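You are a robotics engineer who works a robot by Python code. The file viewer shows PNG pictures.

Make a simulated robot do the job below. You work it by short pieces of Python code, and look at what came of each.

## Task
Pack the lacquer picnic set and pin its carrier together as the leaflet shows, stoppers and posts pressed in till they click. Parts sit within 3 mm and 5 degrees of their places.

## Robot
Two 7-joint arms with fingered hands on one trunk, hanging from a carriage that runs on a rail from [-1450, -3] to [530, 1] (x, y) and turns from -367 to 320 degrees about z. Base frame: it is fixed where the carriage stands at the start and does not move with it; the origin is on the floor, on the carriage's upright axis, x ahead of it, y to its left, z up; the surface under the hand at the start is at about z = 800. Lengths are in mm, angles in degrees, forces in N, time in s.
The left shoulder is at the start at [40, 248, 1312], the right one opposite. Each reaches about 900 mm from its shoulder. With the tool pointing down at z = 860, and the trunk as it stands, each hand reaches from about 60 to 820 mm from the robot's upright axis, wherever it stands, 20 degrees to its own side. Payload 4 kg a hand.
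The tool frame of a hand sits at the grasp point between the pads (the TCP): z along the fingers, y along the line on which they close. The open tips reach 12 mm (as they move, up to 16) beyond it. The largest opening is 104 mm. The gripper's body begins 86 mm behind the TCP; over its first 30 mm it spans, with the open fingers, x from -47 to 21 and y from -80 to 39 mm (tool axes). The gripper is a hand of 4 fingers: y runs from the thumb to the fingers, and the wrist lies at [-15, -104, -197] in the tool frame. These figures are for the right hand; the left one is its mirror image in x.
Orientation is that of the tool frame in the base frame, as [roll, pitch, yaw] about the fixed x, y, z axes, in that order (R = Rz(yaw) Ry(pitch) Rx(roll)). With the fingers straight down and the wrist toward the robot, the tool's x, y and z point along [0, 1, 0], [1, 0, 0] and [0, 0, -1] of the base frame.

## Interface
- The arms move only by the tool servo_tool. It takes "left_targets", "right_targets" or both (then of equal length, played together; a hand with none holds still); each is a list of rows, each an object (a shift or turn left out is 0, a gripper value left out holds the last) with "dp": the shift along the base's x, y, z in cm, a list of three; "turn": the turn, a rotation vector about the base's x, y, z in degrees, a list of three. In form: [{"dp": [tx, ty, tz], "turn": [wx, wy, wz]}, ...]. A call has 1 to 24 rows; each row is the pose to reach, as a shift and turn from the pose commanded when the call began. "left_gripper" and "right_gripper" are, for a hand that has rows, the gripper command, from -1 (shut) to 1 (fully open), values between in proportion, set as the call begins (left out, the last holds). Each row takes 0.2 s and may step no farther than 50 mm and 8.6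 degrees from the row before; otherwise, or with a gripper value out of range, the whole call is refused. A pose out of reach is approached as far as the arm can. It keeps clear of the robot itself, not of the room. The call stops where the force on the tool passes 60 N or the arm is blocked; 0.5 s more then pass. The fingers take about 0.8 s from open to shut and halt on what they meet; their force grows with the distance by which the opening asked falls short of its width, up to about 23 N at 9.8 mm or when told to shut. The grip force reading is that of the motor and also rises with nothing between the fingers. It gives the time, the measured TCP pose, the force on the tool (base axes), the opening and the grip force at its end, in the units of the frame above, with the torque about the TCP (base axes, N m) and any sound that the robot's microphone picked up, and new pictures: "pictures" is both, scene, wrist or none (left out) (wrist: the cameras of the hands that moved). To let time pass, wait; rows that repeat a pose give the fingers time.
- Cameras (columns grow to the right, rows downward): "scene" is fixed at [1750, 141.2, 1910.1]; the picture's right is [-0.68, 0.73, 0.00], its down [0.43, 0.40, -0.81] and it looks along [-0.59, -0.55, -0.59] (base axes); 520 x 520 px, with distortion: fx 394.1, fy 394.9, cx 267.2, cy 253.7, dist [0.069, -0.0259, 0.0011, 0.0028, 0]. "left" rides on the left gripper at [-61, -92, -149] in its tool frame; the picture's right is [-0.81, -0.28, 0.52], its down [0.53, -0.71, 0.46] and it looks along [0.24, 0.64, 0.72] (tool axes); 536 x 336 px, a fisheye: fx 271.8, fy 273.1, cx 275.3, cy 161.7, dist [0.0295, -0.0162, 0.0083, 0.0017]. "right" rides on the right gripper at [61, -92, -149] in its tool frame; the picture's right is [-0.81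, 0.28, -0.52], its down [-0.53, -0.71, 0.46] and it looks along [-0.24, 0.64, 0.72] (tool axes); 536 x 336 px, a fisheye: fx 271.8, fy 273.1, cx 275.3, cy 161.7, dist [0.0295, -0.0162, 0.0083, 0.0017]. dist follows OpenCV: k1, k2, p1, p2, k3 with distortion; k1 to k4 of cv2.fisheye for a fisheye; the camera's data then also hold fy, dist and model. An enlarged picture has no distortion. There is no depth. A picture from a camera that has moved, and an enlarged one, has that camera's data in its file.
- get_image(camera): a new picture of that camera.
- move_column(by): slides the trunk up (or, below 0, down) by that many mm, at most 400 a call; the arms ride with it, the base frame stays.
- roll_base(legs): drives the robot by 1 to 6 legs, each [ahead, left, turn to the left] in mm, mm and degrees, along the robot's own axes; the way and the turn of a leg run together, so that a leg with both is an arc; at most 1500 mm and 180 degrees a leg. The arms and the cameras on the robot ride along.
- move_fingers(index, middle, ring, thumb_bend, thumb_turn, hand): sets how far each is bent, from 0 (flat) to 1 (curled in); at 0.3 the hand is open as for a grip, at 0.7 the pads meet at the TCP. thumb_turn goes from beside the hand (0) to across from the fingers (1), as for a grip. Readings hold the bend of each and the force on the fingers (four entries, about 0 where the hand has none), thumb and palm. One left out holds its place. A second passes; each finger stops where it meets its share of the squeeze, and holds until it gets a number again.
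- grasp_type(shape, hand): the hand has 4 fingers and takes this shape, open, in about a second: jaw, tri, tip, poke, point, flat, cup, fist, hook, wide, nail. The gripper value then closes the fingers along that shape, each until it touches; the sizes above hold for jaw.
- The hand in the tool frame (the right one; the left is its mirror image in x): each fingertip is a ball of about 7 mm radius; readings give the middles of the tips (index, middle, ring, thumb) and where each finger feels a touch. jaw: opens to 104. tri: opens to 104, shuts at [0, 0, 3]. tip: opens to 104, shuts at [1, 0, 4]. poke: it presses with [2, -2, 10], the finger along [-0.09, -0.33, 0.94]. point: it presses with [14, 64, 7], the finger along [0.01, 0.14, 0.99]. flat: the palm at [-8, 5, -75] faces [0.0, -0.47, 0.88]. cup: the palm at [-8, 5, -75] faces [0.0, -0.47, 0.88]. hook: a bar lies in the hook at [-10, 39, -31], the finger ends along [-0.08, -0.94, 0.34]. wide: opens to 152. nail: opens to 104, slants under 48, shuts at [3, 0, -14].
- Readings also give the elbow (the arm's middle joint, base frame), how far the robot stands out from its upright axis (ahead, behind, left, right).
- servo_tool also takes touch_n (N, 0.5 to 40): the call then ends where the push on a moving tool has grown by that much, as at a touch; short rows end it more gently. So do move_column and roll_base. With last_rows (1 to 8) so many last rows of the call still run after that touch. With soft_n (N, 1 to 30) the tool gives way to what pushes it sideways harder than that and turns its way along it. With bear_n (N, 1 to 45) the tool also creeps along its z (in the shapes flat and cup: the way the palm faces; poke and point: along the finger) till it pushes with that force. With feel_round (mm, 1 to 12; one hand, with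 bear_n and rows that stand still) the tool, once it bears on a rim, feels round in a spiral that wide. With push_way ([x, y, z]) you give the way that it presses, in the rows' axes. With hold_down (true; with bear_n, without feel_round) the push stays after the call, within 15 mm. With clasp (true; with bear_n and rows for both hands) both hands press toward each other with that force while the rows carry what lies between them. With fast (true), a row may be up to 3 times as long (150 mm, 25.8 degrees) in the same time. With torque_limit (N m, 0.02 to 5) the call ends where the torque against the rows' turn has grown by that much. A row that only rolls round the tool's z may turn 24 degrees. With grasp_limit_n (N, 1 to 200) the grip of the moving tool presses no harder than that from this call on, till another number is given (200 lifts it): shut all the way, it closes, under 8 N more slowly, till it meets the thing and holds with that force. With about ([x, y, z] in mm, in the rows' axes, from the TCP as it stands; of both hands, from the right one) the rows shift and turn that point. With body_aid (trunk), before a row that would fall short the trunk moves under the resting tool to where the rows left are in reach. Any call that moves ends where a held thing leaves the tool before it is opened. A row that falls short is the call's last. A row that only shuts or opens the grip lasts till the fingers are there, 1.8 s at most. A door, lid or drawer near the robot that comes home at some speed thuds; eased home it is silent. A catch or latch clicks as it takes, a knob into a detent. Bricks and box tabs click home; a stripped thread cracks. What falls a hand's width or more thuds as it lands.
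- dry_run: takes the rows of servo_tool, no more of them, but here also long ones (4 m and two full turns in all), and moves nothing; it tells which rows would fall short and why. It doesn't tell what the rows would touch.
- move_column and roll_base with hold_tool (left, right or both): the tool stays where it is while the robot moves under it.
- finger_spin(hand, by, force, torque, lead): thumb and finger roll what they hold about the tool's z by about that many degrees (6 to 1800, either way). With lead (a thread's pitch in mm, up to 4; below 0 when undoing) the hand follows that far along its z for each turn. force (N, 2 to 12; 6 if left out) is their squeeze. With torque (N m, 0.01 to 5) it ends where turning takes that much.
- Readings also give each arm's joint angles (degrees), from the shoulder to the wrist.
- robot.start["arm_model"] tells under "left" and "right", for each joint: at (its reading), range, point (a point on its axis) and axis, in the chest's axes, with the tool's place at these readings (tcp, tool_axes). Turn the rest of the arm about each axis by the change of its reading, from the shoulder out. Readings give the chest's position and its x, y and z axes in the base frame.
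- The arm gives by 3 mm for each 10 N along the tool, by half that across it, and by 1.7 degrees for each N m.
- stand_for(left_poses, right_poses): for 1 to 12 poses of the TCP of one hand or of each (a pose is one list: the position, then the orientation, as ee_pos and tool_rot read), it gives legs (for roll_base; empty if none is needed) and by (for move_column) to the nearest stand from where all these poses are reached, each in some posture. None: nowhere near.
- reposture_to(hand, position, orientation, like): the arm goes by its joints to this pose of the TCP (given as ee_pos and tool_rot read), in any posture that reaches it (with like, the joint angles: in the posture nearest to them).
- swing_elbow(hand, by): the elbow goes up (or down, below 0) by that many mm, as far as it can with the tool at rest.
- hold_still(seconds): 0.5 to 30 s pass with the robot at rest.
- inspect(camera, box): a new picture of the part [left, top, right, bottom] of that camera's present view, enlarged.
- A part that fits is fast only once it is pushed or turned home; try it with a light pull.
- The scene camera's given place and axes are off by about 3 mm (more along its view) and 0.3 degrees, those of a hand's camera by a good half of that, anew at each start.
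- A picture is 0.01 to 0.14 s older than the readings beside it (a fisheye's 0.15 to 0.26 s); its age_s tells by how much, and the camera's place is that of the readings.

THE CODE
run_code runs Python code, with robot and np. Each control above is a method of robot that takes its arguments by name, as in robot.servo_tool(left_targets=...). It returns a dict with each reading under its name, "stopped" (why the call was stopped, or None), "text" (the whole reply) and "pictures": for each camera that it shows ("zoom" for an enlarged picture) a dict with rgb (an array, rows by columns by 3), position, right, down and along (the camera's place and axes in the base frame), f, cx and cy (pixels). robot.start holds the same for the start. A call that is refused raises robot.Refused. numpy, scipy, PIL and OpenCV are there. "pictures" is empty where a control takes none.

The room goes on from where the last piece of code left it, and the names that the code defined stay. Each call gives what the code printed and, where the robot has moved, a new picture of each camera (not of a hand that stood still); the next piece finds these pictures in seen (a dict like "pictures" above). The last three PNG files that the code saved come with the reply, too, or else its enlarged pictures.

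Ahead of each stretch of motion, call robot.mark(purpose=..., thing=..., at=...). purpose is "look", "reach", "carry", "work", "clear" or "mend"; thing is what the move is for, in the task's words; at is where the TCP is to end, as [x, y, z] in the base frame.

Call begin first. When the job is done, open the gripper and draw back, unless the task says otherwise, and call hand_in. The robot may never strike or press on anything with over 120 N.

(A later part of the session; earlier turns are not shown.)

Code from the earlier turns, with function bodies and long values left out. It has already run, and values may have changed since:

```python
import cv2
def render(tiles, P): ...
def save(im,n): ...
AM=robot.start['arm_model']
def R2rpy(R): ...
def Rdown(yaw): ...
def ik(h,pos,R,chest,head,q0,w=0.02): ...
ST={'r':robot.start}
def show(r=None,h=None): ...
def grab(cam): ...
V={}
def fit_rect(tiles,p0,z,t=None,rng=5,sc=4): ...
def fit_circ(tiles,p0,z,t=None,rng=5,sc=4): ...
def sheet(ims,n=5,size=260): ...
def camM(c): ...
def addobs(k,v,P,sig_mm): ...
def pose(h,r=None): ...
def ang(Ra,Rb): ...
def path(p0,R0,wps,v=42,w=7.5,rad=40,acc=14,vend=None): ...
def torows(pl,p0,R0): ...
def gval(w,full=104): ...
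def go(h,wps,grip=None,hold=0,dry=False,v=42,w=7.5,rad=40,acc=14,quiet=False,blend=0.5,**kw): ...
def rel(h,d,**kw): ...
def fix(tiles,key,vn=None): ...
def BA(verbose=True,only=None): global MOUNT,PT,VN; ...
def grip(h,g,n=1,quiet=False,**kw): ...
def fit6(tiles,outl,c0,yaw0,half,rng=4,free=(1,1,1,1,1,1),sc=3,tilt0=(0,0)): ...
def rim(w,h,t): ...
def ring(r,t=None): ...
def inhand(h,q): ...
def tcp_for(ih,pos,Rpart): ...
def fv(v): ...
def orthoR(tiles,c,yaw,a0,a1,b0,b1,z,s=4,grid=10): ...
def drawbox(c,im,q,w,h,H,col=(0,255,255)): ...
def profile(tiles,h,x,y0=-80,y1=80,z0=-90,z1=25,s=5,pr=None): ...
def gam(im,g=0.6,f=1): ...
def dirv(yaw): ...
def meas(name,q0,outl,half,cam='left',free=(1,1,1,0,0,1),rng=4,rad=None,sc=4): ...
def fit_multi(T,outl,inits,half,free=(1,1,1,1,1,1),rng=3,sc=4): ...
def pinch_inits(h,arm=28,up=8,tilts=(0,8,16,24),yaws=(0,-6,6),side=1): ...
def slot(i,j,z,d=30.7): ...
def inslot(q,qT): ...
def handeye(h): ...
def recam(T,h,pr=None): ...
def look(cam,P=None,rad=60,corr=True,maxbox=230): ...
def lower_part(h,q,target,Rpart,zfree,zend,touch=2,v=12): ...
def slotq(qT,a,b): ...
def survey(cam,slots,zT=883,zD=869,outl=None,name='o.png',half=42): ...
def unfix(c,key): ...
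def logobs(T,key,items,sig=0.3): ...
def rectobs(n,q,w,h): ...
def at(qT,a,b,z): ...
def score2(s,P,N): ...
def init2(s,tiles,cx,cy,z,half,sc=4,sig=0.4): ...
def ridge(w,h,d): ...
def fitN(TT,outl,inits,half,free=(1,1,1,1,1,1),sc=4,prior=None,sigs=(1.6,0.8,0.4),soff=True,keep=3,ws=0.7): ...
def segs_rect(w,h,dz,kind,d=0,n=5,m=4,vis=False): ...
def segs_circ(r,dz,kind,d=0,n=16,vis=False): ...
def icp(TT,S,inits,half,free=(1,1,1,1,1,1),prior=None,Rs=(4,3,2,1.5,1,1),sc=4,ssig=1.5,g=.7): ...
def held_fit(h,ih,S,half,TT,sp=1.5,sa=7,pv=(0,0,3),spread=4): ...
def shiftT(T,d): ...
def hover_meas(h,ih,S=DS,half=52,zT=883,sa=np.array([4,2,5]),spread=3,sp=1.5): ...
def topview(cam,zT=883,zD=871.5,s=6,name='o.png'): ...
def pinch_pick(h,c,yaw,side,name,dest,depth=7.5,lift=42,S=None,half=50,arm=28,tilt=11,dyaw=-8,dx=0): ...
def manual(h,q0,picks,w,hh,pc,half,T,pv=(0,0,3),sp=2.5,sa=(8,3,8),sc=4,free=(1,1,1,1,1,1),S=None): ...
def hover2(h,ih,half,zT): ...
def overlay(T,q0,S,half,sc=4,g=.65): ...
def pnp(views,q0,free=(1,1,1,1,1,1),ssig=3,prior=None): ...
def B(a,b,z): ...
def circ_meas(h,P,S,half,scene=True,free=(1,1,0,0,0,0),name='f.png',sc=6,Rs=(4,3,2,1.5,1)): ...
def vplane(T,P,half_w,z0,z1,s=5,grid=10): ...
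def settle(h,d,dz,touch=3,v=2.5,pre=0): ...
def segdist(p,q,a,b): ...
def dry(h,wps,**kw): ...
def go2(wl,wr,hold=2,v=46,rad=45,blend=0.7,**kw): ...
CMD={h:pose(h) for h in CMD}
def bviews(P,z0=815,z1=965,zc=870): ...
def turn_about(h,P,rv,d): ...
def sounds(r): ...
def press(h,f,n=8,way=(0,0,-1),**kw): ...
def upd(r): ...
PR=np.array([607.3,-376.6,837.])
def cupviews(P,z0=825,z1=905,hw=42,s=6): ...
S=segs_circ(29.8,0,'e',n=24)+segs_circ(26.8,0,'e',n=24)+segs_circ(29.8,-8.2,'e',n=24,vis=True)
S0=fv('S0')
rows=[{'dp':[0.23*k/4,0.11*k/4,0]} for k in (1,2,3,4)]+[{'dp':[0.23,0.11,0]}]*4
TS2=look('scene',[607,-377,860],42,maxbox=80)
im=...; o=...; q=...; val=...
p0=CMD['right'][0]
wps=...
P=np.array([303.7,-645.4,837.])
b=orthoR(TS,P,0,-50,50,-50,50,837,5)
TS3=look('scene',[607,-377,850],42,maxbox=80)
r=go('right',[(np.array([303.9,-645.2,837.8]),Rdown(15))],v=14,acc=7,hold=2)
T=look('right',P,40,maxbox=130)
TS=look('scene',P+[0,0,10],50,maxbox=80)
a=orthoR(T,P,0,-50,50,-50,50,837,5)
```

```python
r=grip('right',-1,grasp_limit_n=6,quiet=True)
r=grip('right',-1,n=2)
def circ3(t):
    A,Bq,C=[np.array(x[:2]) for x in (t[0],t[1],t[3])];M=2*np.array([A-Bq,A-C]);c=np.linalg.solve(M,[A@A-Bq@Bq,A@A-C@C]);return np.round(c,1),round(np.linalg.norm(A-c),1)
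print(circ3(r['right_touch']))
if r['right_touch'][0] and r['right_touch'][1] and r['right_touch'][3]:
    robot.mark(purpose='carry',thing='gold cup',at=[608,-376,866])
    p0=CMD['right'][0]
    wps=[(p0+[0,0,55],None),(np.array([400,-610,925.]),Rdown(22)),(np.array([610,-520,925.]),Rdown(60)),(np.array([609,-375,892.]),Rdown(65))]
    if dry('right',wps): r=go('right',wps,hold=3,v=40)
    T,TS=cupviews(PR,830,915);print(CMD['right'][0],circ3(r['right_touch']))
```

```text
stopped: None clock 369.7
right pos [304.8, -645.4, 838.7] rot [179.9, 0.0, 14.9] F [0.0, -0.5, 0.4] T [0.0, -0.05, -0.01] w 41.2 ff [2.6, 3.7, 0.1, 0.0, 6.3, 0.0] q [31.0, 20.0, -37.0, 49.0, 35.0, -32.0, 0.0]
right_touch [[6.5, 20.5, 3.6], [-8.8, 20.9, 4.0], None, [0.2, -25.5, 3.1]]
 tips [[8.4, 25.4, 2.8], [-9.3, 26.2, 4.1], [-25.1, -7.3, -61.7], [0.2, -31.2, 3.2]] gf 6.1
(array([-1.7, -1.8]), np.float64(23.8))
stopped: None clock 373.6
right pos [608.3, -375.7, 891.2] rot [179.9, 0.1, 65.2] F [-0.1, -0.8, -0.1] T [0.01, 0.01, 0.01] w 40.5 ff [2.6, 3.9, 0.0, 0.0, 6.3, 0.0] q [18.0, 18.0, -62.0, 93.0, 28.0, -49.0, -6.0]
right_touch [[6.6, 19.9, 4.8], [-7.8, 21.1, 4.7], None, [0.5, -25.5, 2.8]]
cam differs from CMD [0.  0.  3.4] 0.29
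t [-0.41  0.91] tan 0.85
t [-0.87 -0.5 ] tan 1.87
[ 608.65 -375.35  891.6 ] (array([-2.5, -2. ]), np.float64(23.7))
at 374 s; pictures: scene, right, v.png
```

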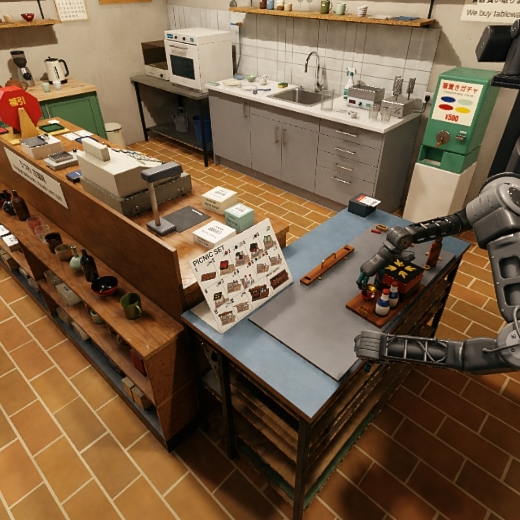

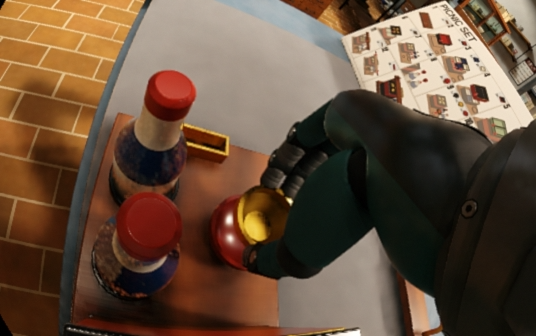

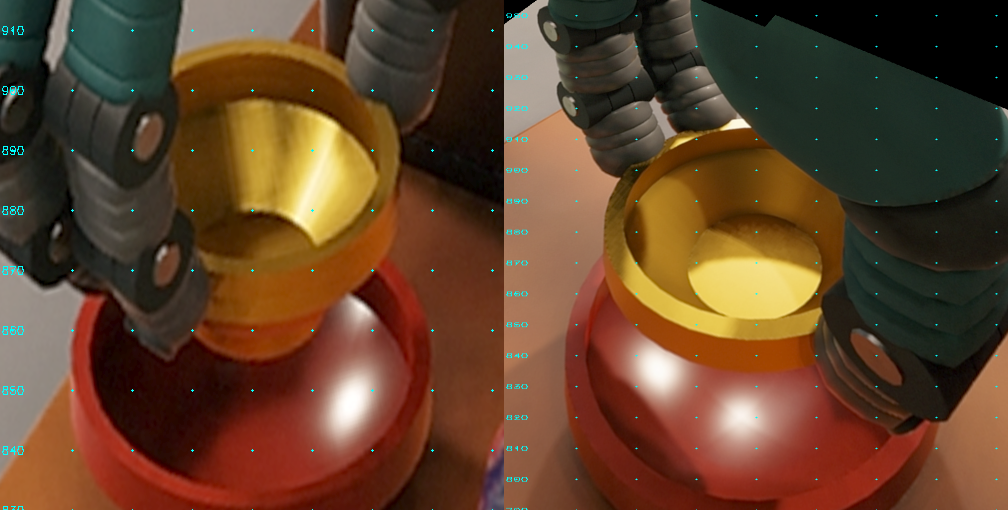

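```python
r=rel('right',[0.3,-0.4,-19],v=9,acc=6,blend=0.1,quiet=True);show(r,'right')
r=rel('right',[0,0,-9],v=2,acc=2,touch_n=1.3)
T,TS=cupviews(PR,820,895)
```

```text
stopped: None clock 374.7
right pos [609.8, -376.8, 872.1] rot [179.9, 0.0, 65.2] F [0.1, -0.9, -0.1] T [0.0, 0.02, 0.0] w 40.5 ff [2.6, 3.7, 0.0, 0.1, 6.2, 0.0] q [18.0, 17.0, -62.0, 89.0, 28.0, -46.0, -7.0]
right_touch [[6.1, 20.0, 2.7], [-8.0, 20.8, 4.1], None, [0.6, -25.8, 3.7]]
!! short by [ 0.7 -0.4  3.9] 0.1
stopped: stopped in row 4 (right hand): the force on the tool changed by as much as was asked; the commanded pose now lies on the row's line, as far along as the tool got clock 376.0
right pos [609.7, -376.3, 867.5] rot [179.9, 0.1, 65.2] F [0.5, 0.5, 1.4] T [-0.01, -0.07, 0.01] w 40.5 ff [2.4, 4.5, 0.0, 0.1, 6.5, 0.0] q [18.0, 17.0, -62.0, 88.0, 28.0, -46.0, -7.0]
right_touch [[6.7, 19.7, 4.9], [-9.2, 22.2, 4.9], None, [0.3, -26.1, 2.6]]
t [-0.41  0.91] tan 0.85
t [-0.87 -0.49] tan 1.67
at 376 s; pictures: scene, right, v.png
```

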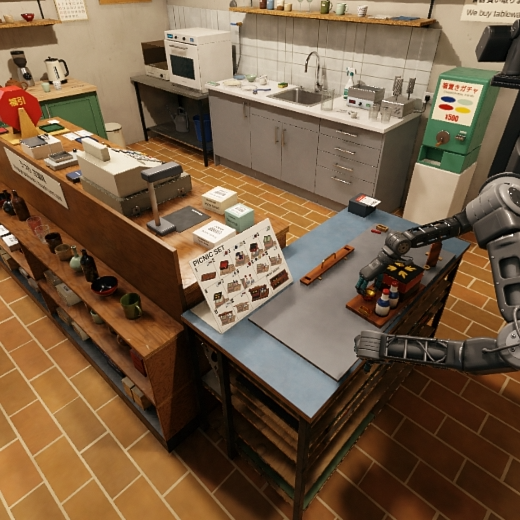

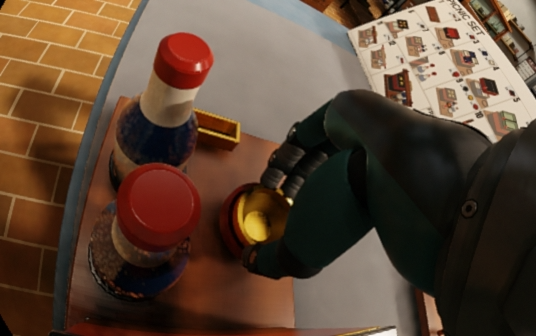

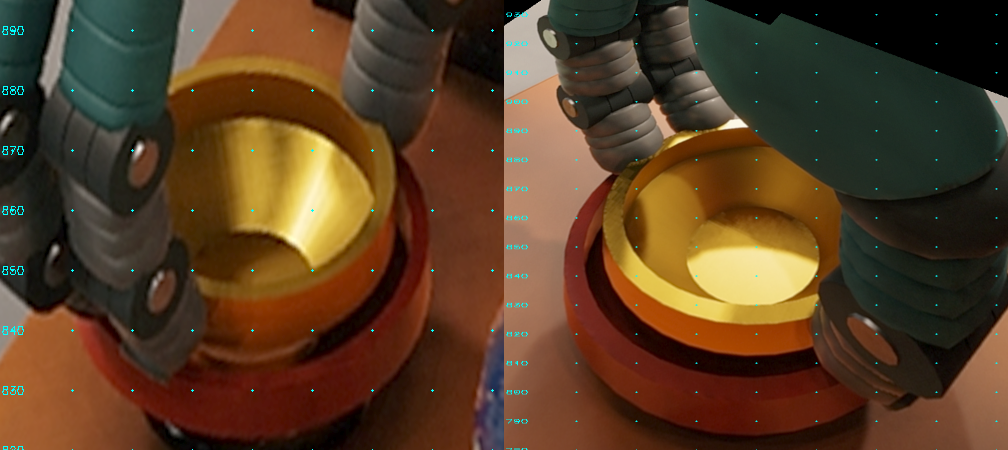

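```python
robot.mark(purpose='clear',thing='gold cup',at=[610,-378,905])
r=grip('right',gval(54),quiet=True);print(r['right_gripper_width'],r['right_finger forces'],r['right_force'])
robot.mark(purpose='reach',thing='black cup',at=[207,-462,836])
p0=CMD['right'][0]
wps=[(p0+[0,0,42],None),(np.array([610,-520,920.]),Rdown(58)),(np.array([380,-580,925.]),Rdown(20)),(np.array([215,-570,905.]),Rdown(15)),(np.array([207,-462,872.]),Rdown(15))]
if dry('right',wps): r=go('right',wps,hold=3,v=42)
P=np.array([207,-462,836.])
T=look('right',P,36,maxbox=130);TS=look('scene',P,36,maxbox=80)
a=orthoR(T,P,0,-40,40,-40,40,836,6);b=orthoR(TS,P,0,-40,40,-40,40,836,6)
save(np.hstack([gam(a,.5),gam(b,.5)]),'o.png');print(CMD['right'][0])
TS3=look('scene',[607,-377,850],42,maxbox=80)
save(np.hstack([vplane(TS3,PR,40,810,895,6),vplane(TS,P,40,795,880,6)]),'v.png')
```

```text
54.2 [0.1, 0.0, 0.0, 0.0, 0.0, 0.0] [0.4, 0.2, -0.5]
stopped: None clock 381.7
right pos [208.2, -461.5, 874.0] rot [179.8, -0.1, 15.0] F [0.0, -0.7, 0.4] T [0.01, 0.0, -0.01] w 54.1 ff [0.0, 0.0, 0.0, 0.1, 0.0, 0.1] q [-6.0, 49.0, -26.0, 96.0, 31.0, -34.0, 18.0]
[ 207.6  -461.75  873.  ]
at 382 s; pictures: scene, right, o.png, v.png
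```

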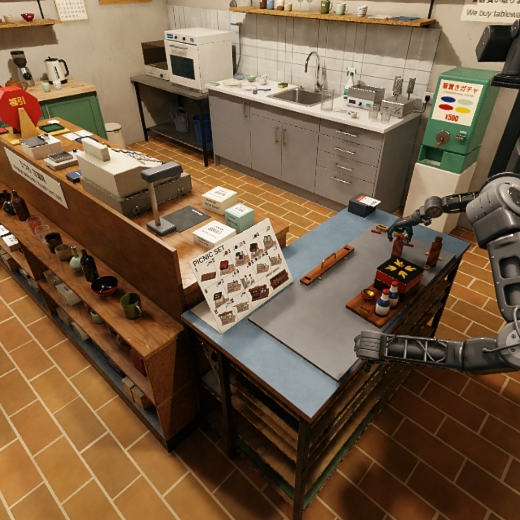

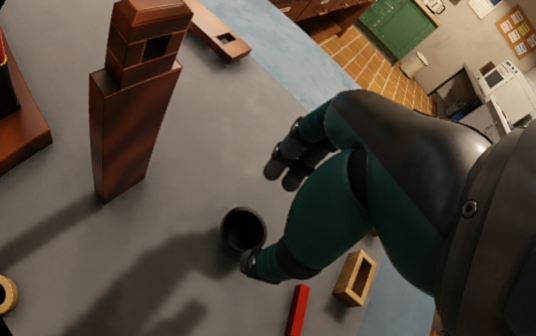

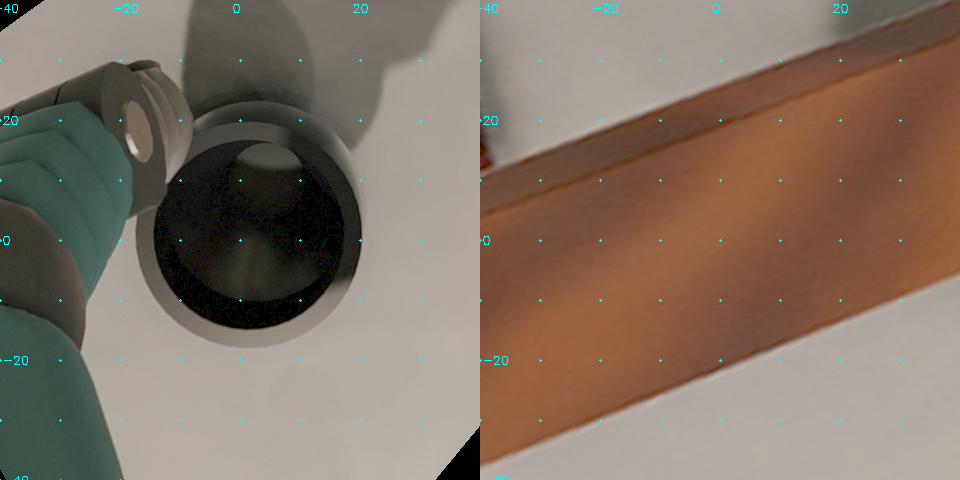

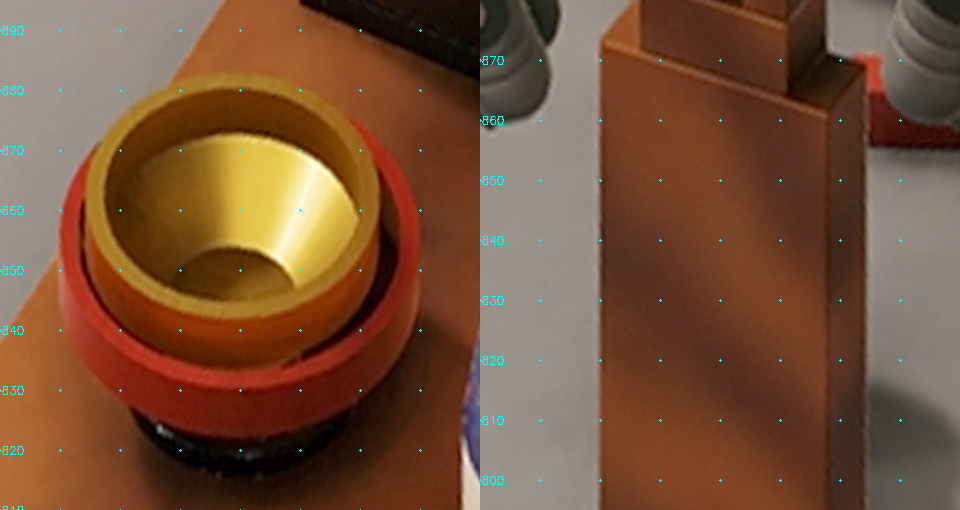

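```python
V['R8']=recam(grab('right'),'right')
r=go('right',[(np.array([208.6,-460.5,837.6]),Rdown(15))],v=14,acc=7,hold=2)
P=np.array([208.6,-460.5,837.])
T=look('right',P,36,maxbox=130)
a=orthoR(T,P,0,-40,40,-40,40,837,6)
save(gam(a,.5),'o.png');print(CMD['right'][0])
V['R9']=recam(grab('right'),'right')
```

```text
stopped: None clock 383.0
right pos [208.3, -462.1, 839.3] rot [179.9, -0.1, 15.1] F [-0.2, 0.1, 0.5] T [-0.02, 0.0, 0.0] w 54.1 ff [0.1, 0.1, 0.0, 0.0, 0.0, 0.0] q [-4.0, 45.0, -28.0, 90.0, 30.0, -30.0, 15.0]
[ 208.45 -461.3   838.45]
at 383 s; pictures: scene, right, o.png
```

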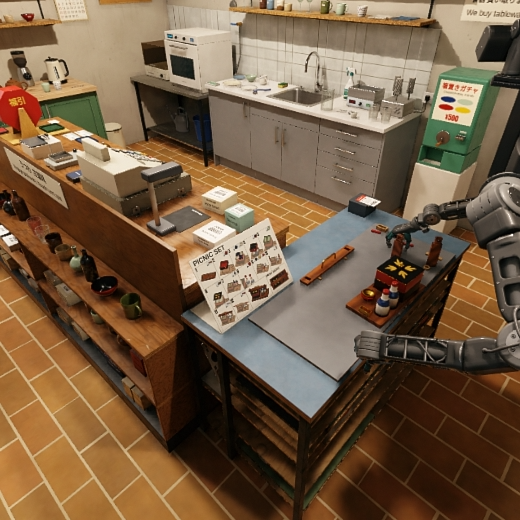

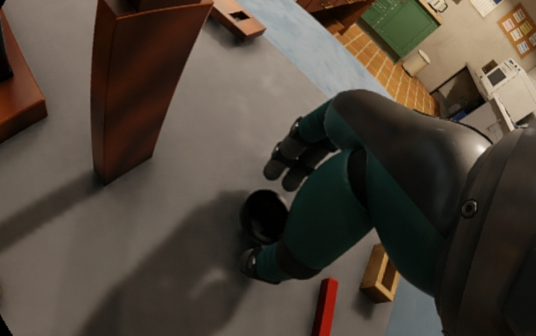

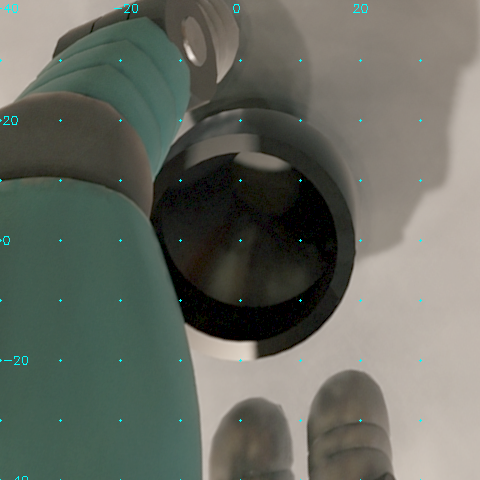

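```python
r=grip('right',-1,grasp_limit_n=6,quiet=True)
r=grip('right',-1,n=2)
if r['right_touch'][0] and r['right_touch'][1] and r['right_touch'][3]:
    print(circ3(r['right_touch']))
    robot.mark(purpose='carry',thing='black cup',at=[609,-376,873])
    p0=CMD['right'][0]
    wps=[(p0+[0,0,45],None),(np.array([215,-570,915.]),Rdown(15)),(np.array([400,-580,930.]),Rdown(22)),(np.array([610,-520,930.]),Rdown(60)),(np.array([609.5,-376,899.]),Rdown(65))]
    if dry('right',wps): r=go('right',wps,hold=3,v=42)
    T,TS=cupviews(PR,835,920);print(CMD['right'][0],circ3(r['right_touch']))
```

```text
stopped: None clock 385.4
right pos [208.3, -462.0, 839.4] rot [179.9, -0.1, 15.0] F [-0.9, -0.2, 0.0] T [0.0, 0.0, -0.01] w 30.8 ff [2.8, 2.8, 0.0, 0.0, 5.4, 0.1] q [-4.0, 45.0, -28.0, 90.0, 30.0, -30.0, 15.0]
right_touch [[5.5, 17.6, 4.7], [-5.2, 17.9, 4.1], None, [0.1, -19.3, 3.3]]
 tips [[9.0, 21.8, 3.9], [-9.1, 22.1, 3.1], [-25.2, -5.5, -65.5], [-0.7, -25.6, 3.3]] gf 6.2
(array([-0.4, -0.4]), np.float64(18.9))
stopped: None clock 390.0
right pos [608.8, -373.9, 896.2] rot [-179.9, 0.1, 64.9] F [0.6, -0.8, -1.3] T [-0.02, 0.01, 0.01] w 30.7 ff [2.8, 2.9, 0.0, 0.0, 5.4, 0.0] q [18.0, 18.0, -61.0, 94.0, 27.0, -50.0, -5.0]
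right_touch [[5.6, 17.4, 3.7], [-6.4, 18.1, 3.8], None, [-0.5, -18.4, 3.3]]
t [-0.41  0.91] tan 0.85
t [-0.87 -0.48] tan 1.9
[ 608.8 -373.9  896.2] (array([-1.4,  0.2]), np.float64(18.6))
at 390 s; pictures: scene, right, v.png
```

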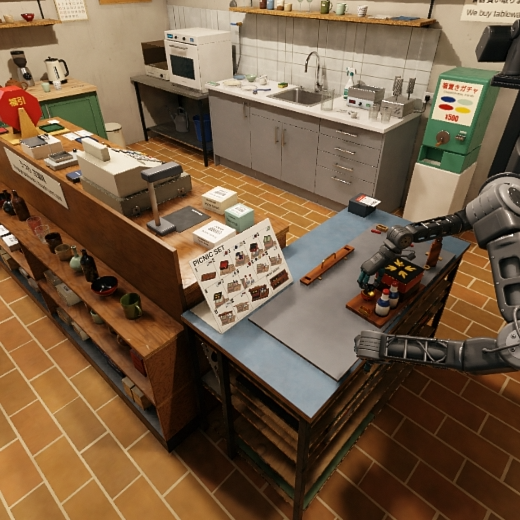

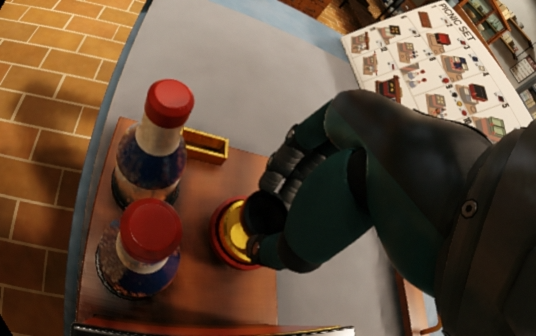

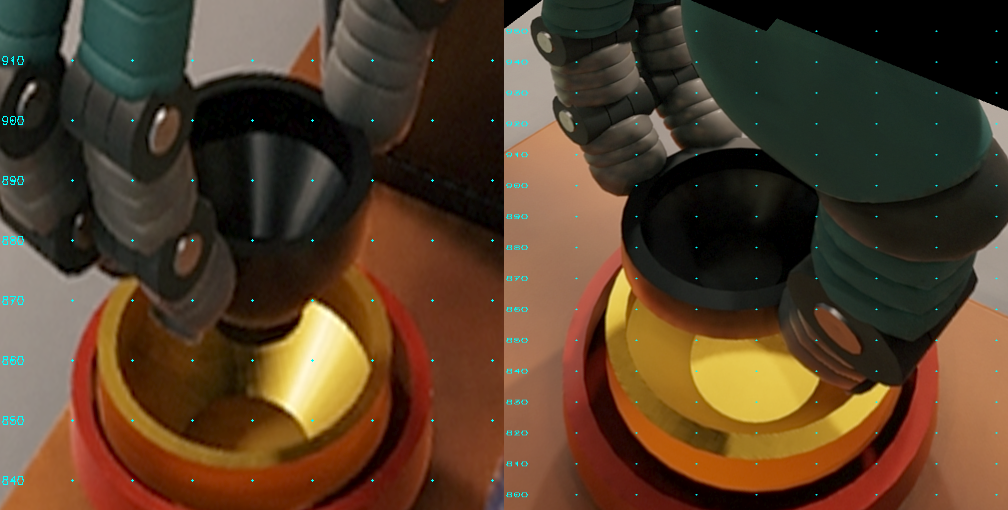

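```python
r=rel('right',[-1.9,-1.0,-18],v=8,acc=6,blend=1.0,hold=1);print(CMD['right'][0])
T,TS=cupviews(PR,825,905)
```

```text
stopped: None clock 390.8
right pos [607.7, -376.8, 878.7] rot [-179.9, 0.0, 64.9] F [-1.0, 0.2, -0.1] T [-0.02, 0.03, -0.01] w 30.7 ff [2.7, 2.9, 0.0, 0.1, 5.3, 0.1] q [18.0, 18.0, -62.0, 90.0, 28.0, -48.0, -7.0]
right_touch [[4.6, 17.3, 3.6], [-6.1, 18.9, 4.6], None, [-1.0, -18.7, 3.3]]
[ 607.7 -376.8  878.7]
t [-0.41  0.91] tan 0.85
t [-0.86 -0.51] tan 1.78
at 391 s; pictures: scene, right, v.png
```

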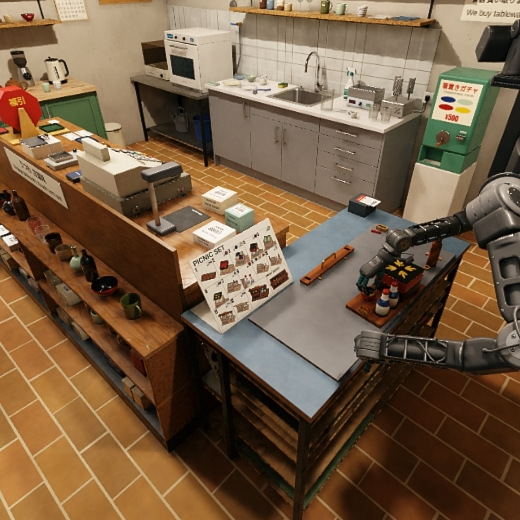

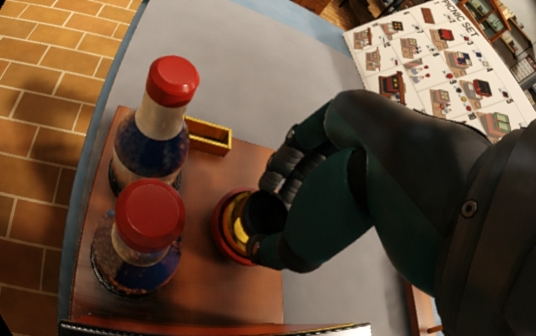

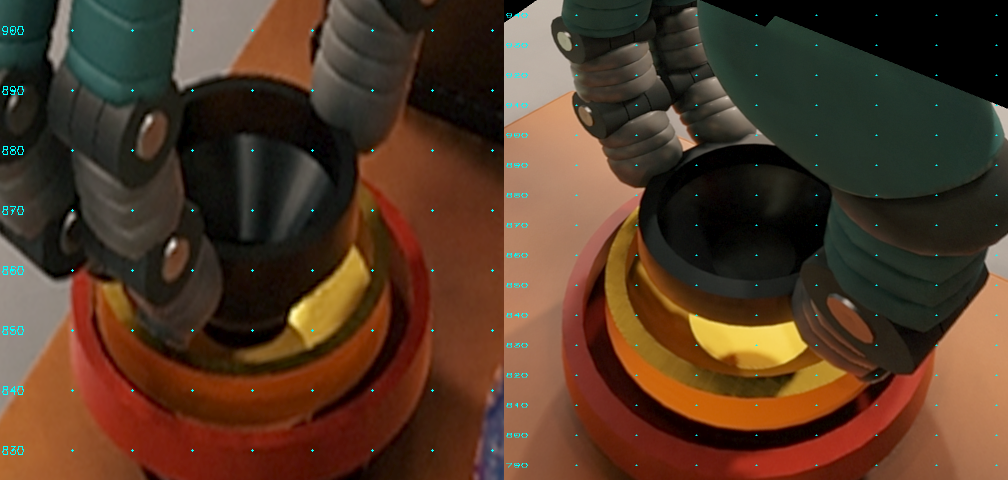

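```python
r=rel('right',[0,0,-9],v=2,acc=2,touch_n=1.2)
T,TS=cupviews(PR,825,905)
```

```text
!! short by [0.2 0.1 3.7] 0.1
stopped: stopped in row 5 (right hand): the force on the tool changed by as much as was asked; the commanded pose now lies on the row's line, as far along as the tool got clock 392.3
right pos [607.9, -376.7, 873.4] rot [-180.0, 0.1, 64.9] F [0.9, 0.2, 0.0] T [-0.03, 0.01, 0.0] w 30.8 ff [3.1, 3.5, 0.1, 0.0, 5.6, 0.0] q [18.0, 17.0, -62.0, 90.0, 28.0, -47.0, -7.0]
right_touch [[6.6, 17.9, 3.8], [-7.0, 17.9, 4.2], None, [0.4, -18.9, 3.8]]
t [-0.41  0.91] tan 0.85
t [-0.86 -0.5 ] tan 1.72
at 392 s; pictures: scene, right, v.png
```

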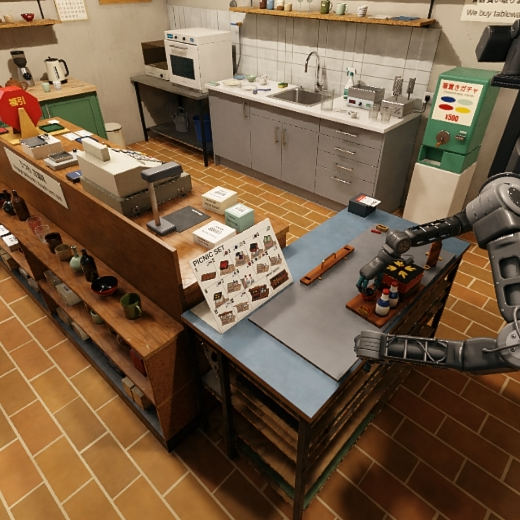

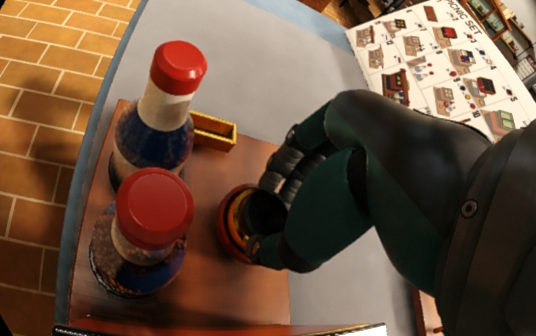

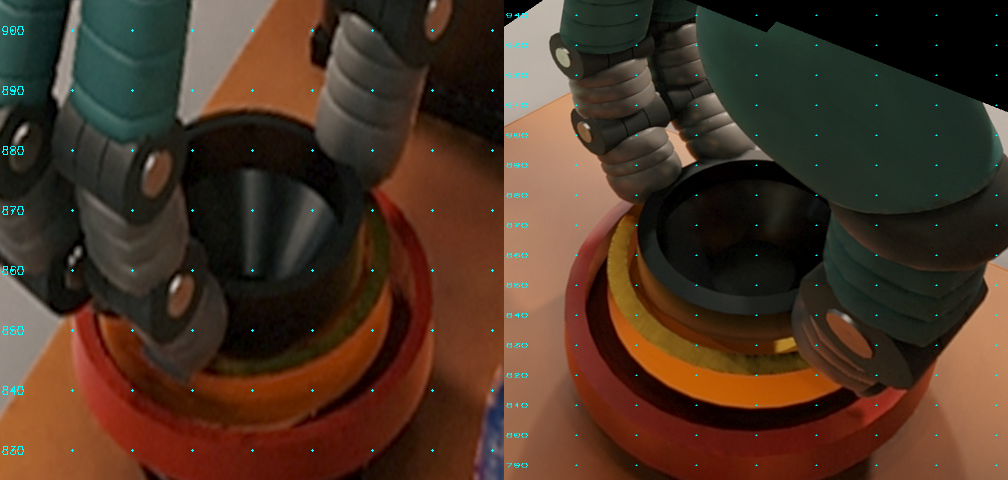

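```python
R8=fix(V['R8'],'R');R9=fix(V['R9'],'R');R7=fix(V['R7'],'R');R6=fix(V['R6'],'R');R5=fix(V['R5'],'R')
for k,t in (('R5',R5),('R6',R6),('R7',R7),('R8',R8),('R9',R9)): print(k,np.round(t[0]['position']))
def faceview(T,c,yaw,off,hw,z0,z1,s=5,grid=10,g=.65):
    # plane through c+off*n, n=dirv(yaw); horizontal axis = b axis (yaw+90)
    n=np.array([np.cos(np.radians(yaw)),np.sin(np.radians(yaw)),0]);t=np.array([-n[1],n[0],0])
    U,Z=np.meshgrid(np.arange(-hw,hw,1/s),np.arange(z1,z0,-1/s));W=np.r_[c[:2],0]+off*n+U[...,None]*t+Z[...,None]*np.array([0,0,1.])
    im=gam(render(T,W),g).copy()
    for gz in range(int(np.ceil(z0/grid)*grid),int(z1),grid):
        cv2.putText(im,str(gz),(1,int((z1-gz)*s)+4),0,0.38,(0,255,255),1)
        for gu in range(-int(hw//grid)*grid,int(hw),grid): cv2.circle(im,(int((gu+hw)*s),int((z1-gz)*s)),1,(0,255,255),-1)
    return im
TS=look('scene',[302,-420,890],85,maxbox=80)
c=np.array([302,-420.])
save(np.hstack([faceview(TS,c,-8,7,36,800,975,5),faceview(S0,c,-8,7,36,800,975,5),faceview(R8,c,-8,-7,36,800,975,5),faceview(R9,c,-8,-7,36,800,975,5)]),'v.png')
save(np.hstack([gam(orthoR(R8,c,0,-35,35,-35,35,812,6)),gam(orthoR(R8,c,0,-35,35,-35,35,963,6)),gam(orthoR(S0,c,0,-35,35,-35,35,963,6))]),'o.png')
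```

```text
R5 [ 426. -406. 1177.]
R6 [ 119. -197. 1082.]
R7 [ 164. -272. 1015.]
R8 [ 243. -360. 1020.]
R9 [ 244. -360.  986.]
at 392 s; pictures: v.png, o.png
```

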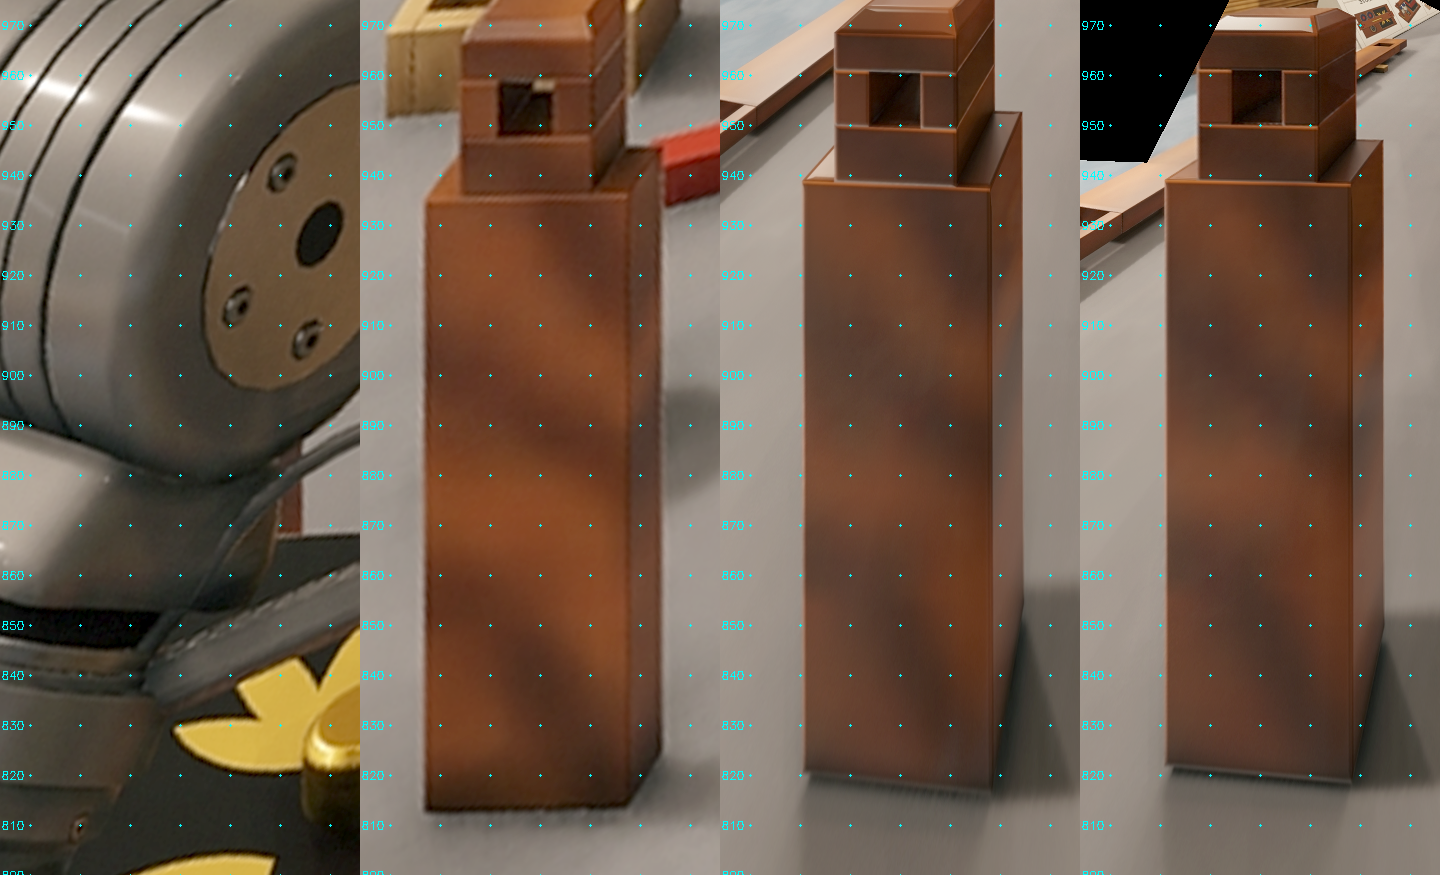

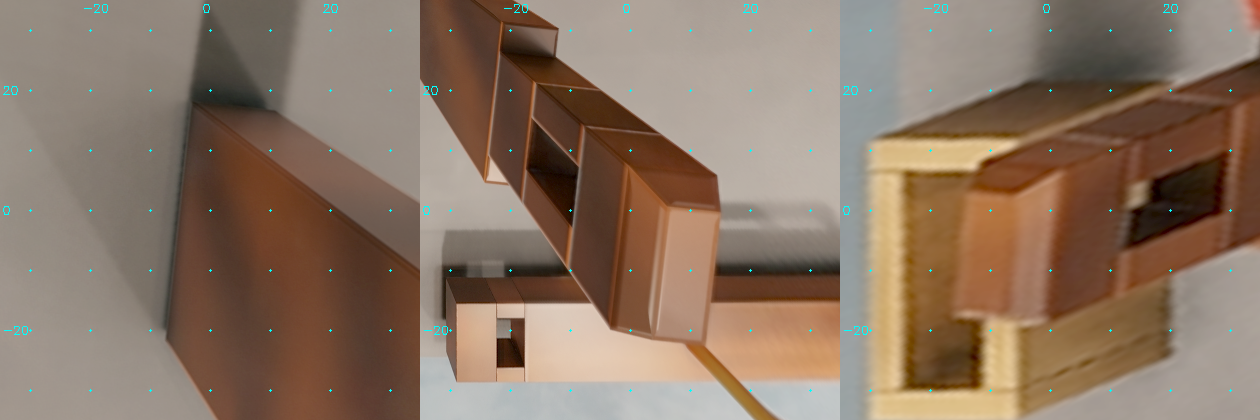

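```python
c=np.array([303.9,-422.5])
save(np.hstack([faceview(S0,c,-6.6,7,28,925,980,9,5),faceview(R8,c,-6.6,-7,28,925,980,9,5),faceview(R9,c,-6.6,-7,28,925,980,9,5)]),'v.png')
c2=np.array([205,-290.])
save(np.vstack([np.hstack([gam(orthoR(t,c2,0,-35,35,-35,35,z,6)) for t in (S0,R6,fv('R0'))]) for z in (812,971)]),'o.png')
```

```text
at 392 s; pictures: v.png, o.png
```

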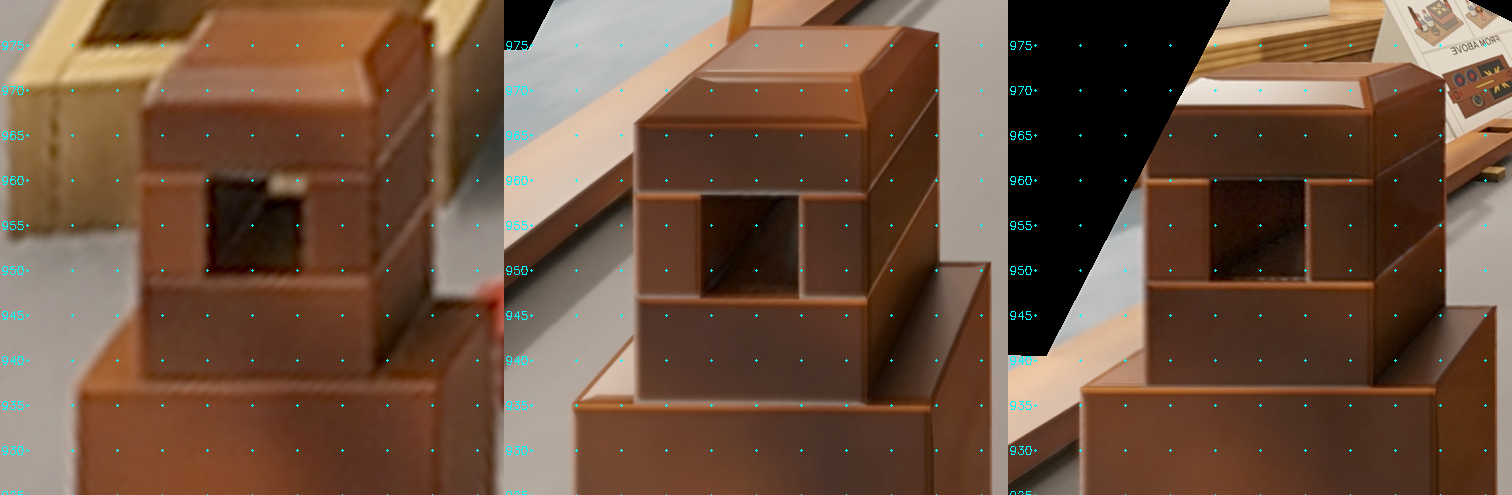

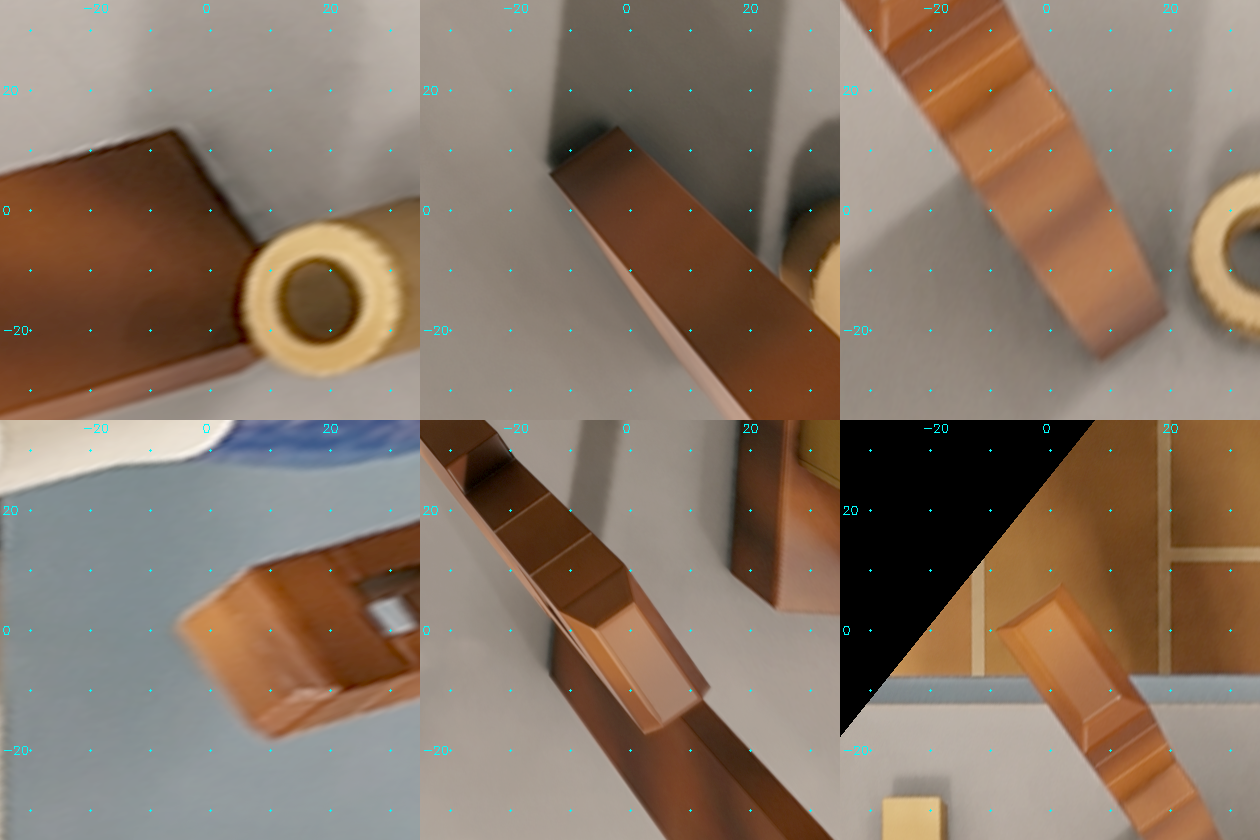

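```python
P1=np.array([303.9,-422.5]);Y1=-6.6;P2=np.array([208.3,-295.5]);Y2=34.9
SE=PT['sockE'].copy();SW=PT['sockW'].copy()
def W(x,y,z,yaw=None): return (np.array([x,y,z],float),None if yaw is None else Rdown(yaw))
p0=CMD['right'][0]
a=[(p0+[0,0,45],None),W(590,-480,985,70),W(400,-470,1005,80),W(*P1,1000,Y1+90),W(*P1,932)]
print('post1',dry('right',a))
b=a+[W(*P1,1000),W(400,-480,1005,84),W(670,-480,1005,86),W(*SE[:2],985,86.3),W(*SE[:2],953)]
print('E',dry('right',b))
c=b+[W(*SE[:2],1030),W(560,-440,1030,86),W(330,-420,1030,100),W(*P2,1010,Y2+90),W(*P2,932)]
print('post2',dry('right',c))
d=c+[W(*P2,990),W(*SW[:2],990,86.3),W(*SW[:2],953)]
print('W',dry('right',d))
print(ST['r']['text'][-600:])
```

```text
post1 True
E True
post2 True
W True
9, 4.2], -, [0.4, -18.9, 3.8]]
right_joint angles: [17.5, 17.4, -61.6, 89.7, 27.8, -46.8, -7.0]
right_elbow: [217.1, -159.6, 1138.5]
right joints allow a turn about the tool's z of: [70.0, -140.0]
trunk travel left (down, up): [-559.0, 204.0]
robot x, y, heading: [526.6, 3.3, -87.9]
stands out: [435.0, 210.0, 575.0, 396.0]
chest position: [528.3, 0.9, 1437.2]
chest axes: [[0.0392, -0.9992, 0.0], [0.9992, 0.0392, 0.0], [0.0, 0.0, 1.0]]
stopped in row 5 (right hand): the force on the tool changed by as much as was asked; the commanded pose now lies on the row's line, as far along as the tool got
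at 392 s; pictures: scene
```

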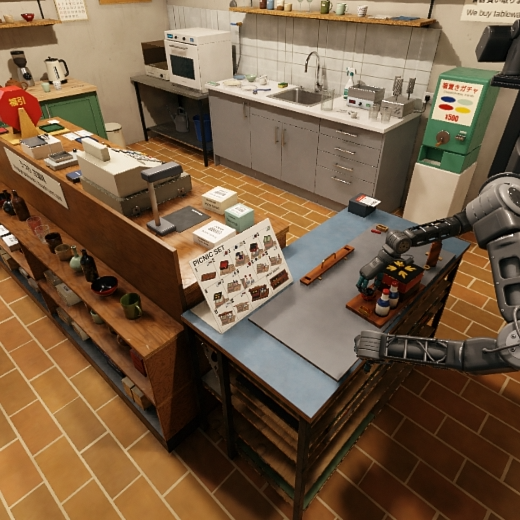

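```python
def qtrace(h,wps,q=None,step=3):
    q=np.array(ST['r'][h+'_joint angles'] if q is None else q);ch=np.array(ST['r']['chest position']);hd=ST['r']['robot x, y, heading'][2]
    pl=path(*CMD[h],wps)
    for i,(p,R) in enumerate(pl):
        q,e=ik(h,p,R,ch,hd,q)
        if i%step==0 or i==len(pl)-1: print(np.round(p),np.round(R2rpy(R)),np.round(q),round(e,1))
print(AM['right']['range'])
qtrace('right',d,step=4)
```

```text
[[-66.0, 170.0], [-23.0, 147.0], [-147.0, 147.0], [2.0, 144.0], [-164.0, 164.0], [-115.0, 115.0], [-172.0, 172.0]]
[ 608. -377.  887.] [180.   0.  65.] [ 18.  18. -61.  92.  28. -49.  -6.] 0.0
[ 576. -474.  983.] [180.   0.  70.] [ 31.  20. -55.  91.  48. -59. -20.] 0.0
[ 411. -468. 1003.] [180.   0.  79.] [ 27.  42. -46. 101.  72. -62. -43.] 0.0
[ 304. -422.  961.] [180.   0.  83.] [ 15.  56. -40. 101.  86. -56. -63.] 0.0
[ 430. -480. 1005.] [180.   0.  84.] [ 30.  38. -48.  96.  74. -65. -48.] 0.0
[ 598. -480. 1005.] [180.   0.  85.] [ 38.  16. -57.  85.  61. -64. -36.] 0.0
[ 683. -373.  990.] [-180.    0.   86.] [ 31.  10. -65.  93.  45. -63. -21.] 0.0
[ 638. -380. 1030.] [180.   0.  86.] [ 32.  17. -61. 103.  49. -68. -21.] 0.0
[ 487. -434. 1030.] [180.   0.  90.] [ 31.  35. -51. 104.  69. -68. -42.] 0.0
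[ 323. -408. 1028.] [180.   0. 102.] [ 22.  56. -41. 107.  91. -72. -70.] 0.0
[ 211. -298.  992.] [180.   0. 125.] [   7.   76.  -40.  111.  102.  -71. -104.] 0.0
[ 278. -306.  990.] [180.   0. 110.] [  7.  71. -41. 117.  96. -62. -84.] 0.0
[ 387. -322.  967.] [-180.    0.   86.] [  7.  56. -45. 120.  68. -52. -45.] 0.0
[ 387. -322.  953.] [-180.    0.   86.] [  6.  55. -46. 118.  68. -51. -47.] 0.0
at 392 s; pictures: none, as the robot has not moved
```

```python
robot.mark(purpose='clear',thing='black cup',at=[608,-378,918])
r=grip('right',gval(43),quiet=True);print(r['right_gripper_width'],r['right_finger forces'],r['right_force'])
robot.mark(purpose='reach',thing='post 1',at=[304,-422,932])
p0=CMD['right'][0]
a=[(p0+[0,0,45],None),W(590,-470,985,70),W(400,-460,1008,80),W(*P1,996,Y1+90)]
if dry('right',a): r=go('right',a,hold=3,v=42)
print(CMD['right'][0],r['right_fingertips'])
TS3=look('scene',[607,-377,850],42,maxbox=80)
T=look('right',np.r_[P1,950],40,maxbox=130);T0=look('right',np.r_[P1,830],40,maxbox=130);TS=look('scene',np.r_[P1,965],50,maxbox=80)
save(np.hstack([vplane(TS3,PR,40,810,895,6),faceview(TS,P1,Y1,7,40,925,1010,6),faceview(T,P1,Y1,-7,40,905,990,6)]),'v.png')
save(np.hstack([gam(orthoR(T0,P1,Y1,-30,30,-35,35,812.4,7,5)),gam(orthoR(T,P1,Y1,-30,30,-35,35,936.5,7,5)),gam(orthoR(T,P1,Y1,-30,30,-35,35,967.5,7,5))]),'o.png')
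```

```text
42.2 [0.1, 0.1, 0.0, 0.0, 0.0, 0.1] [0.5, 0.3, 0.1]
stopped: None clock 396.8
right pos [304.4, -422.2, 998.1] rot [-179.9, 0.4, 83.2] F [0.0, -0.2, 0.3] T [0.01, 0.0, 0.02] w 42.5 ff [0.0, 0.1, 0.0, 0.0, 0.0, 0.0] q [17.0, 60.0, -40.0, 106.0, 87.0, -57.0, -58.0]
[ 304.15 -422.35  997.05] [[8.4, 28.3, 4.1], [-7.3, 28.8, 3.2], [-24.4, -6.4, -55.5], [0.0, -30.0, 3.2]]
at 397 s; pictures: scene, right, v.png, o.png
```

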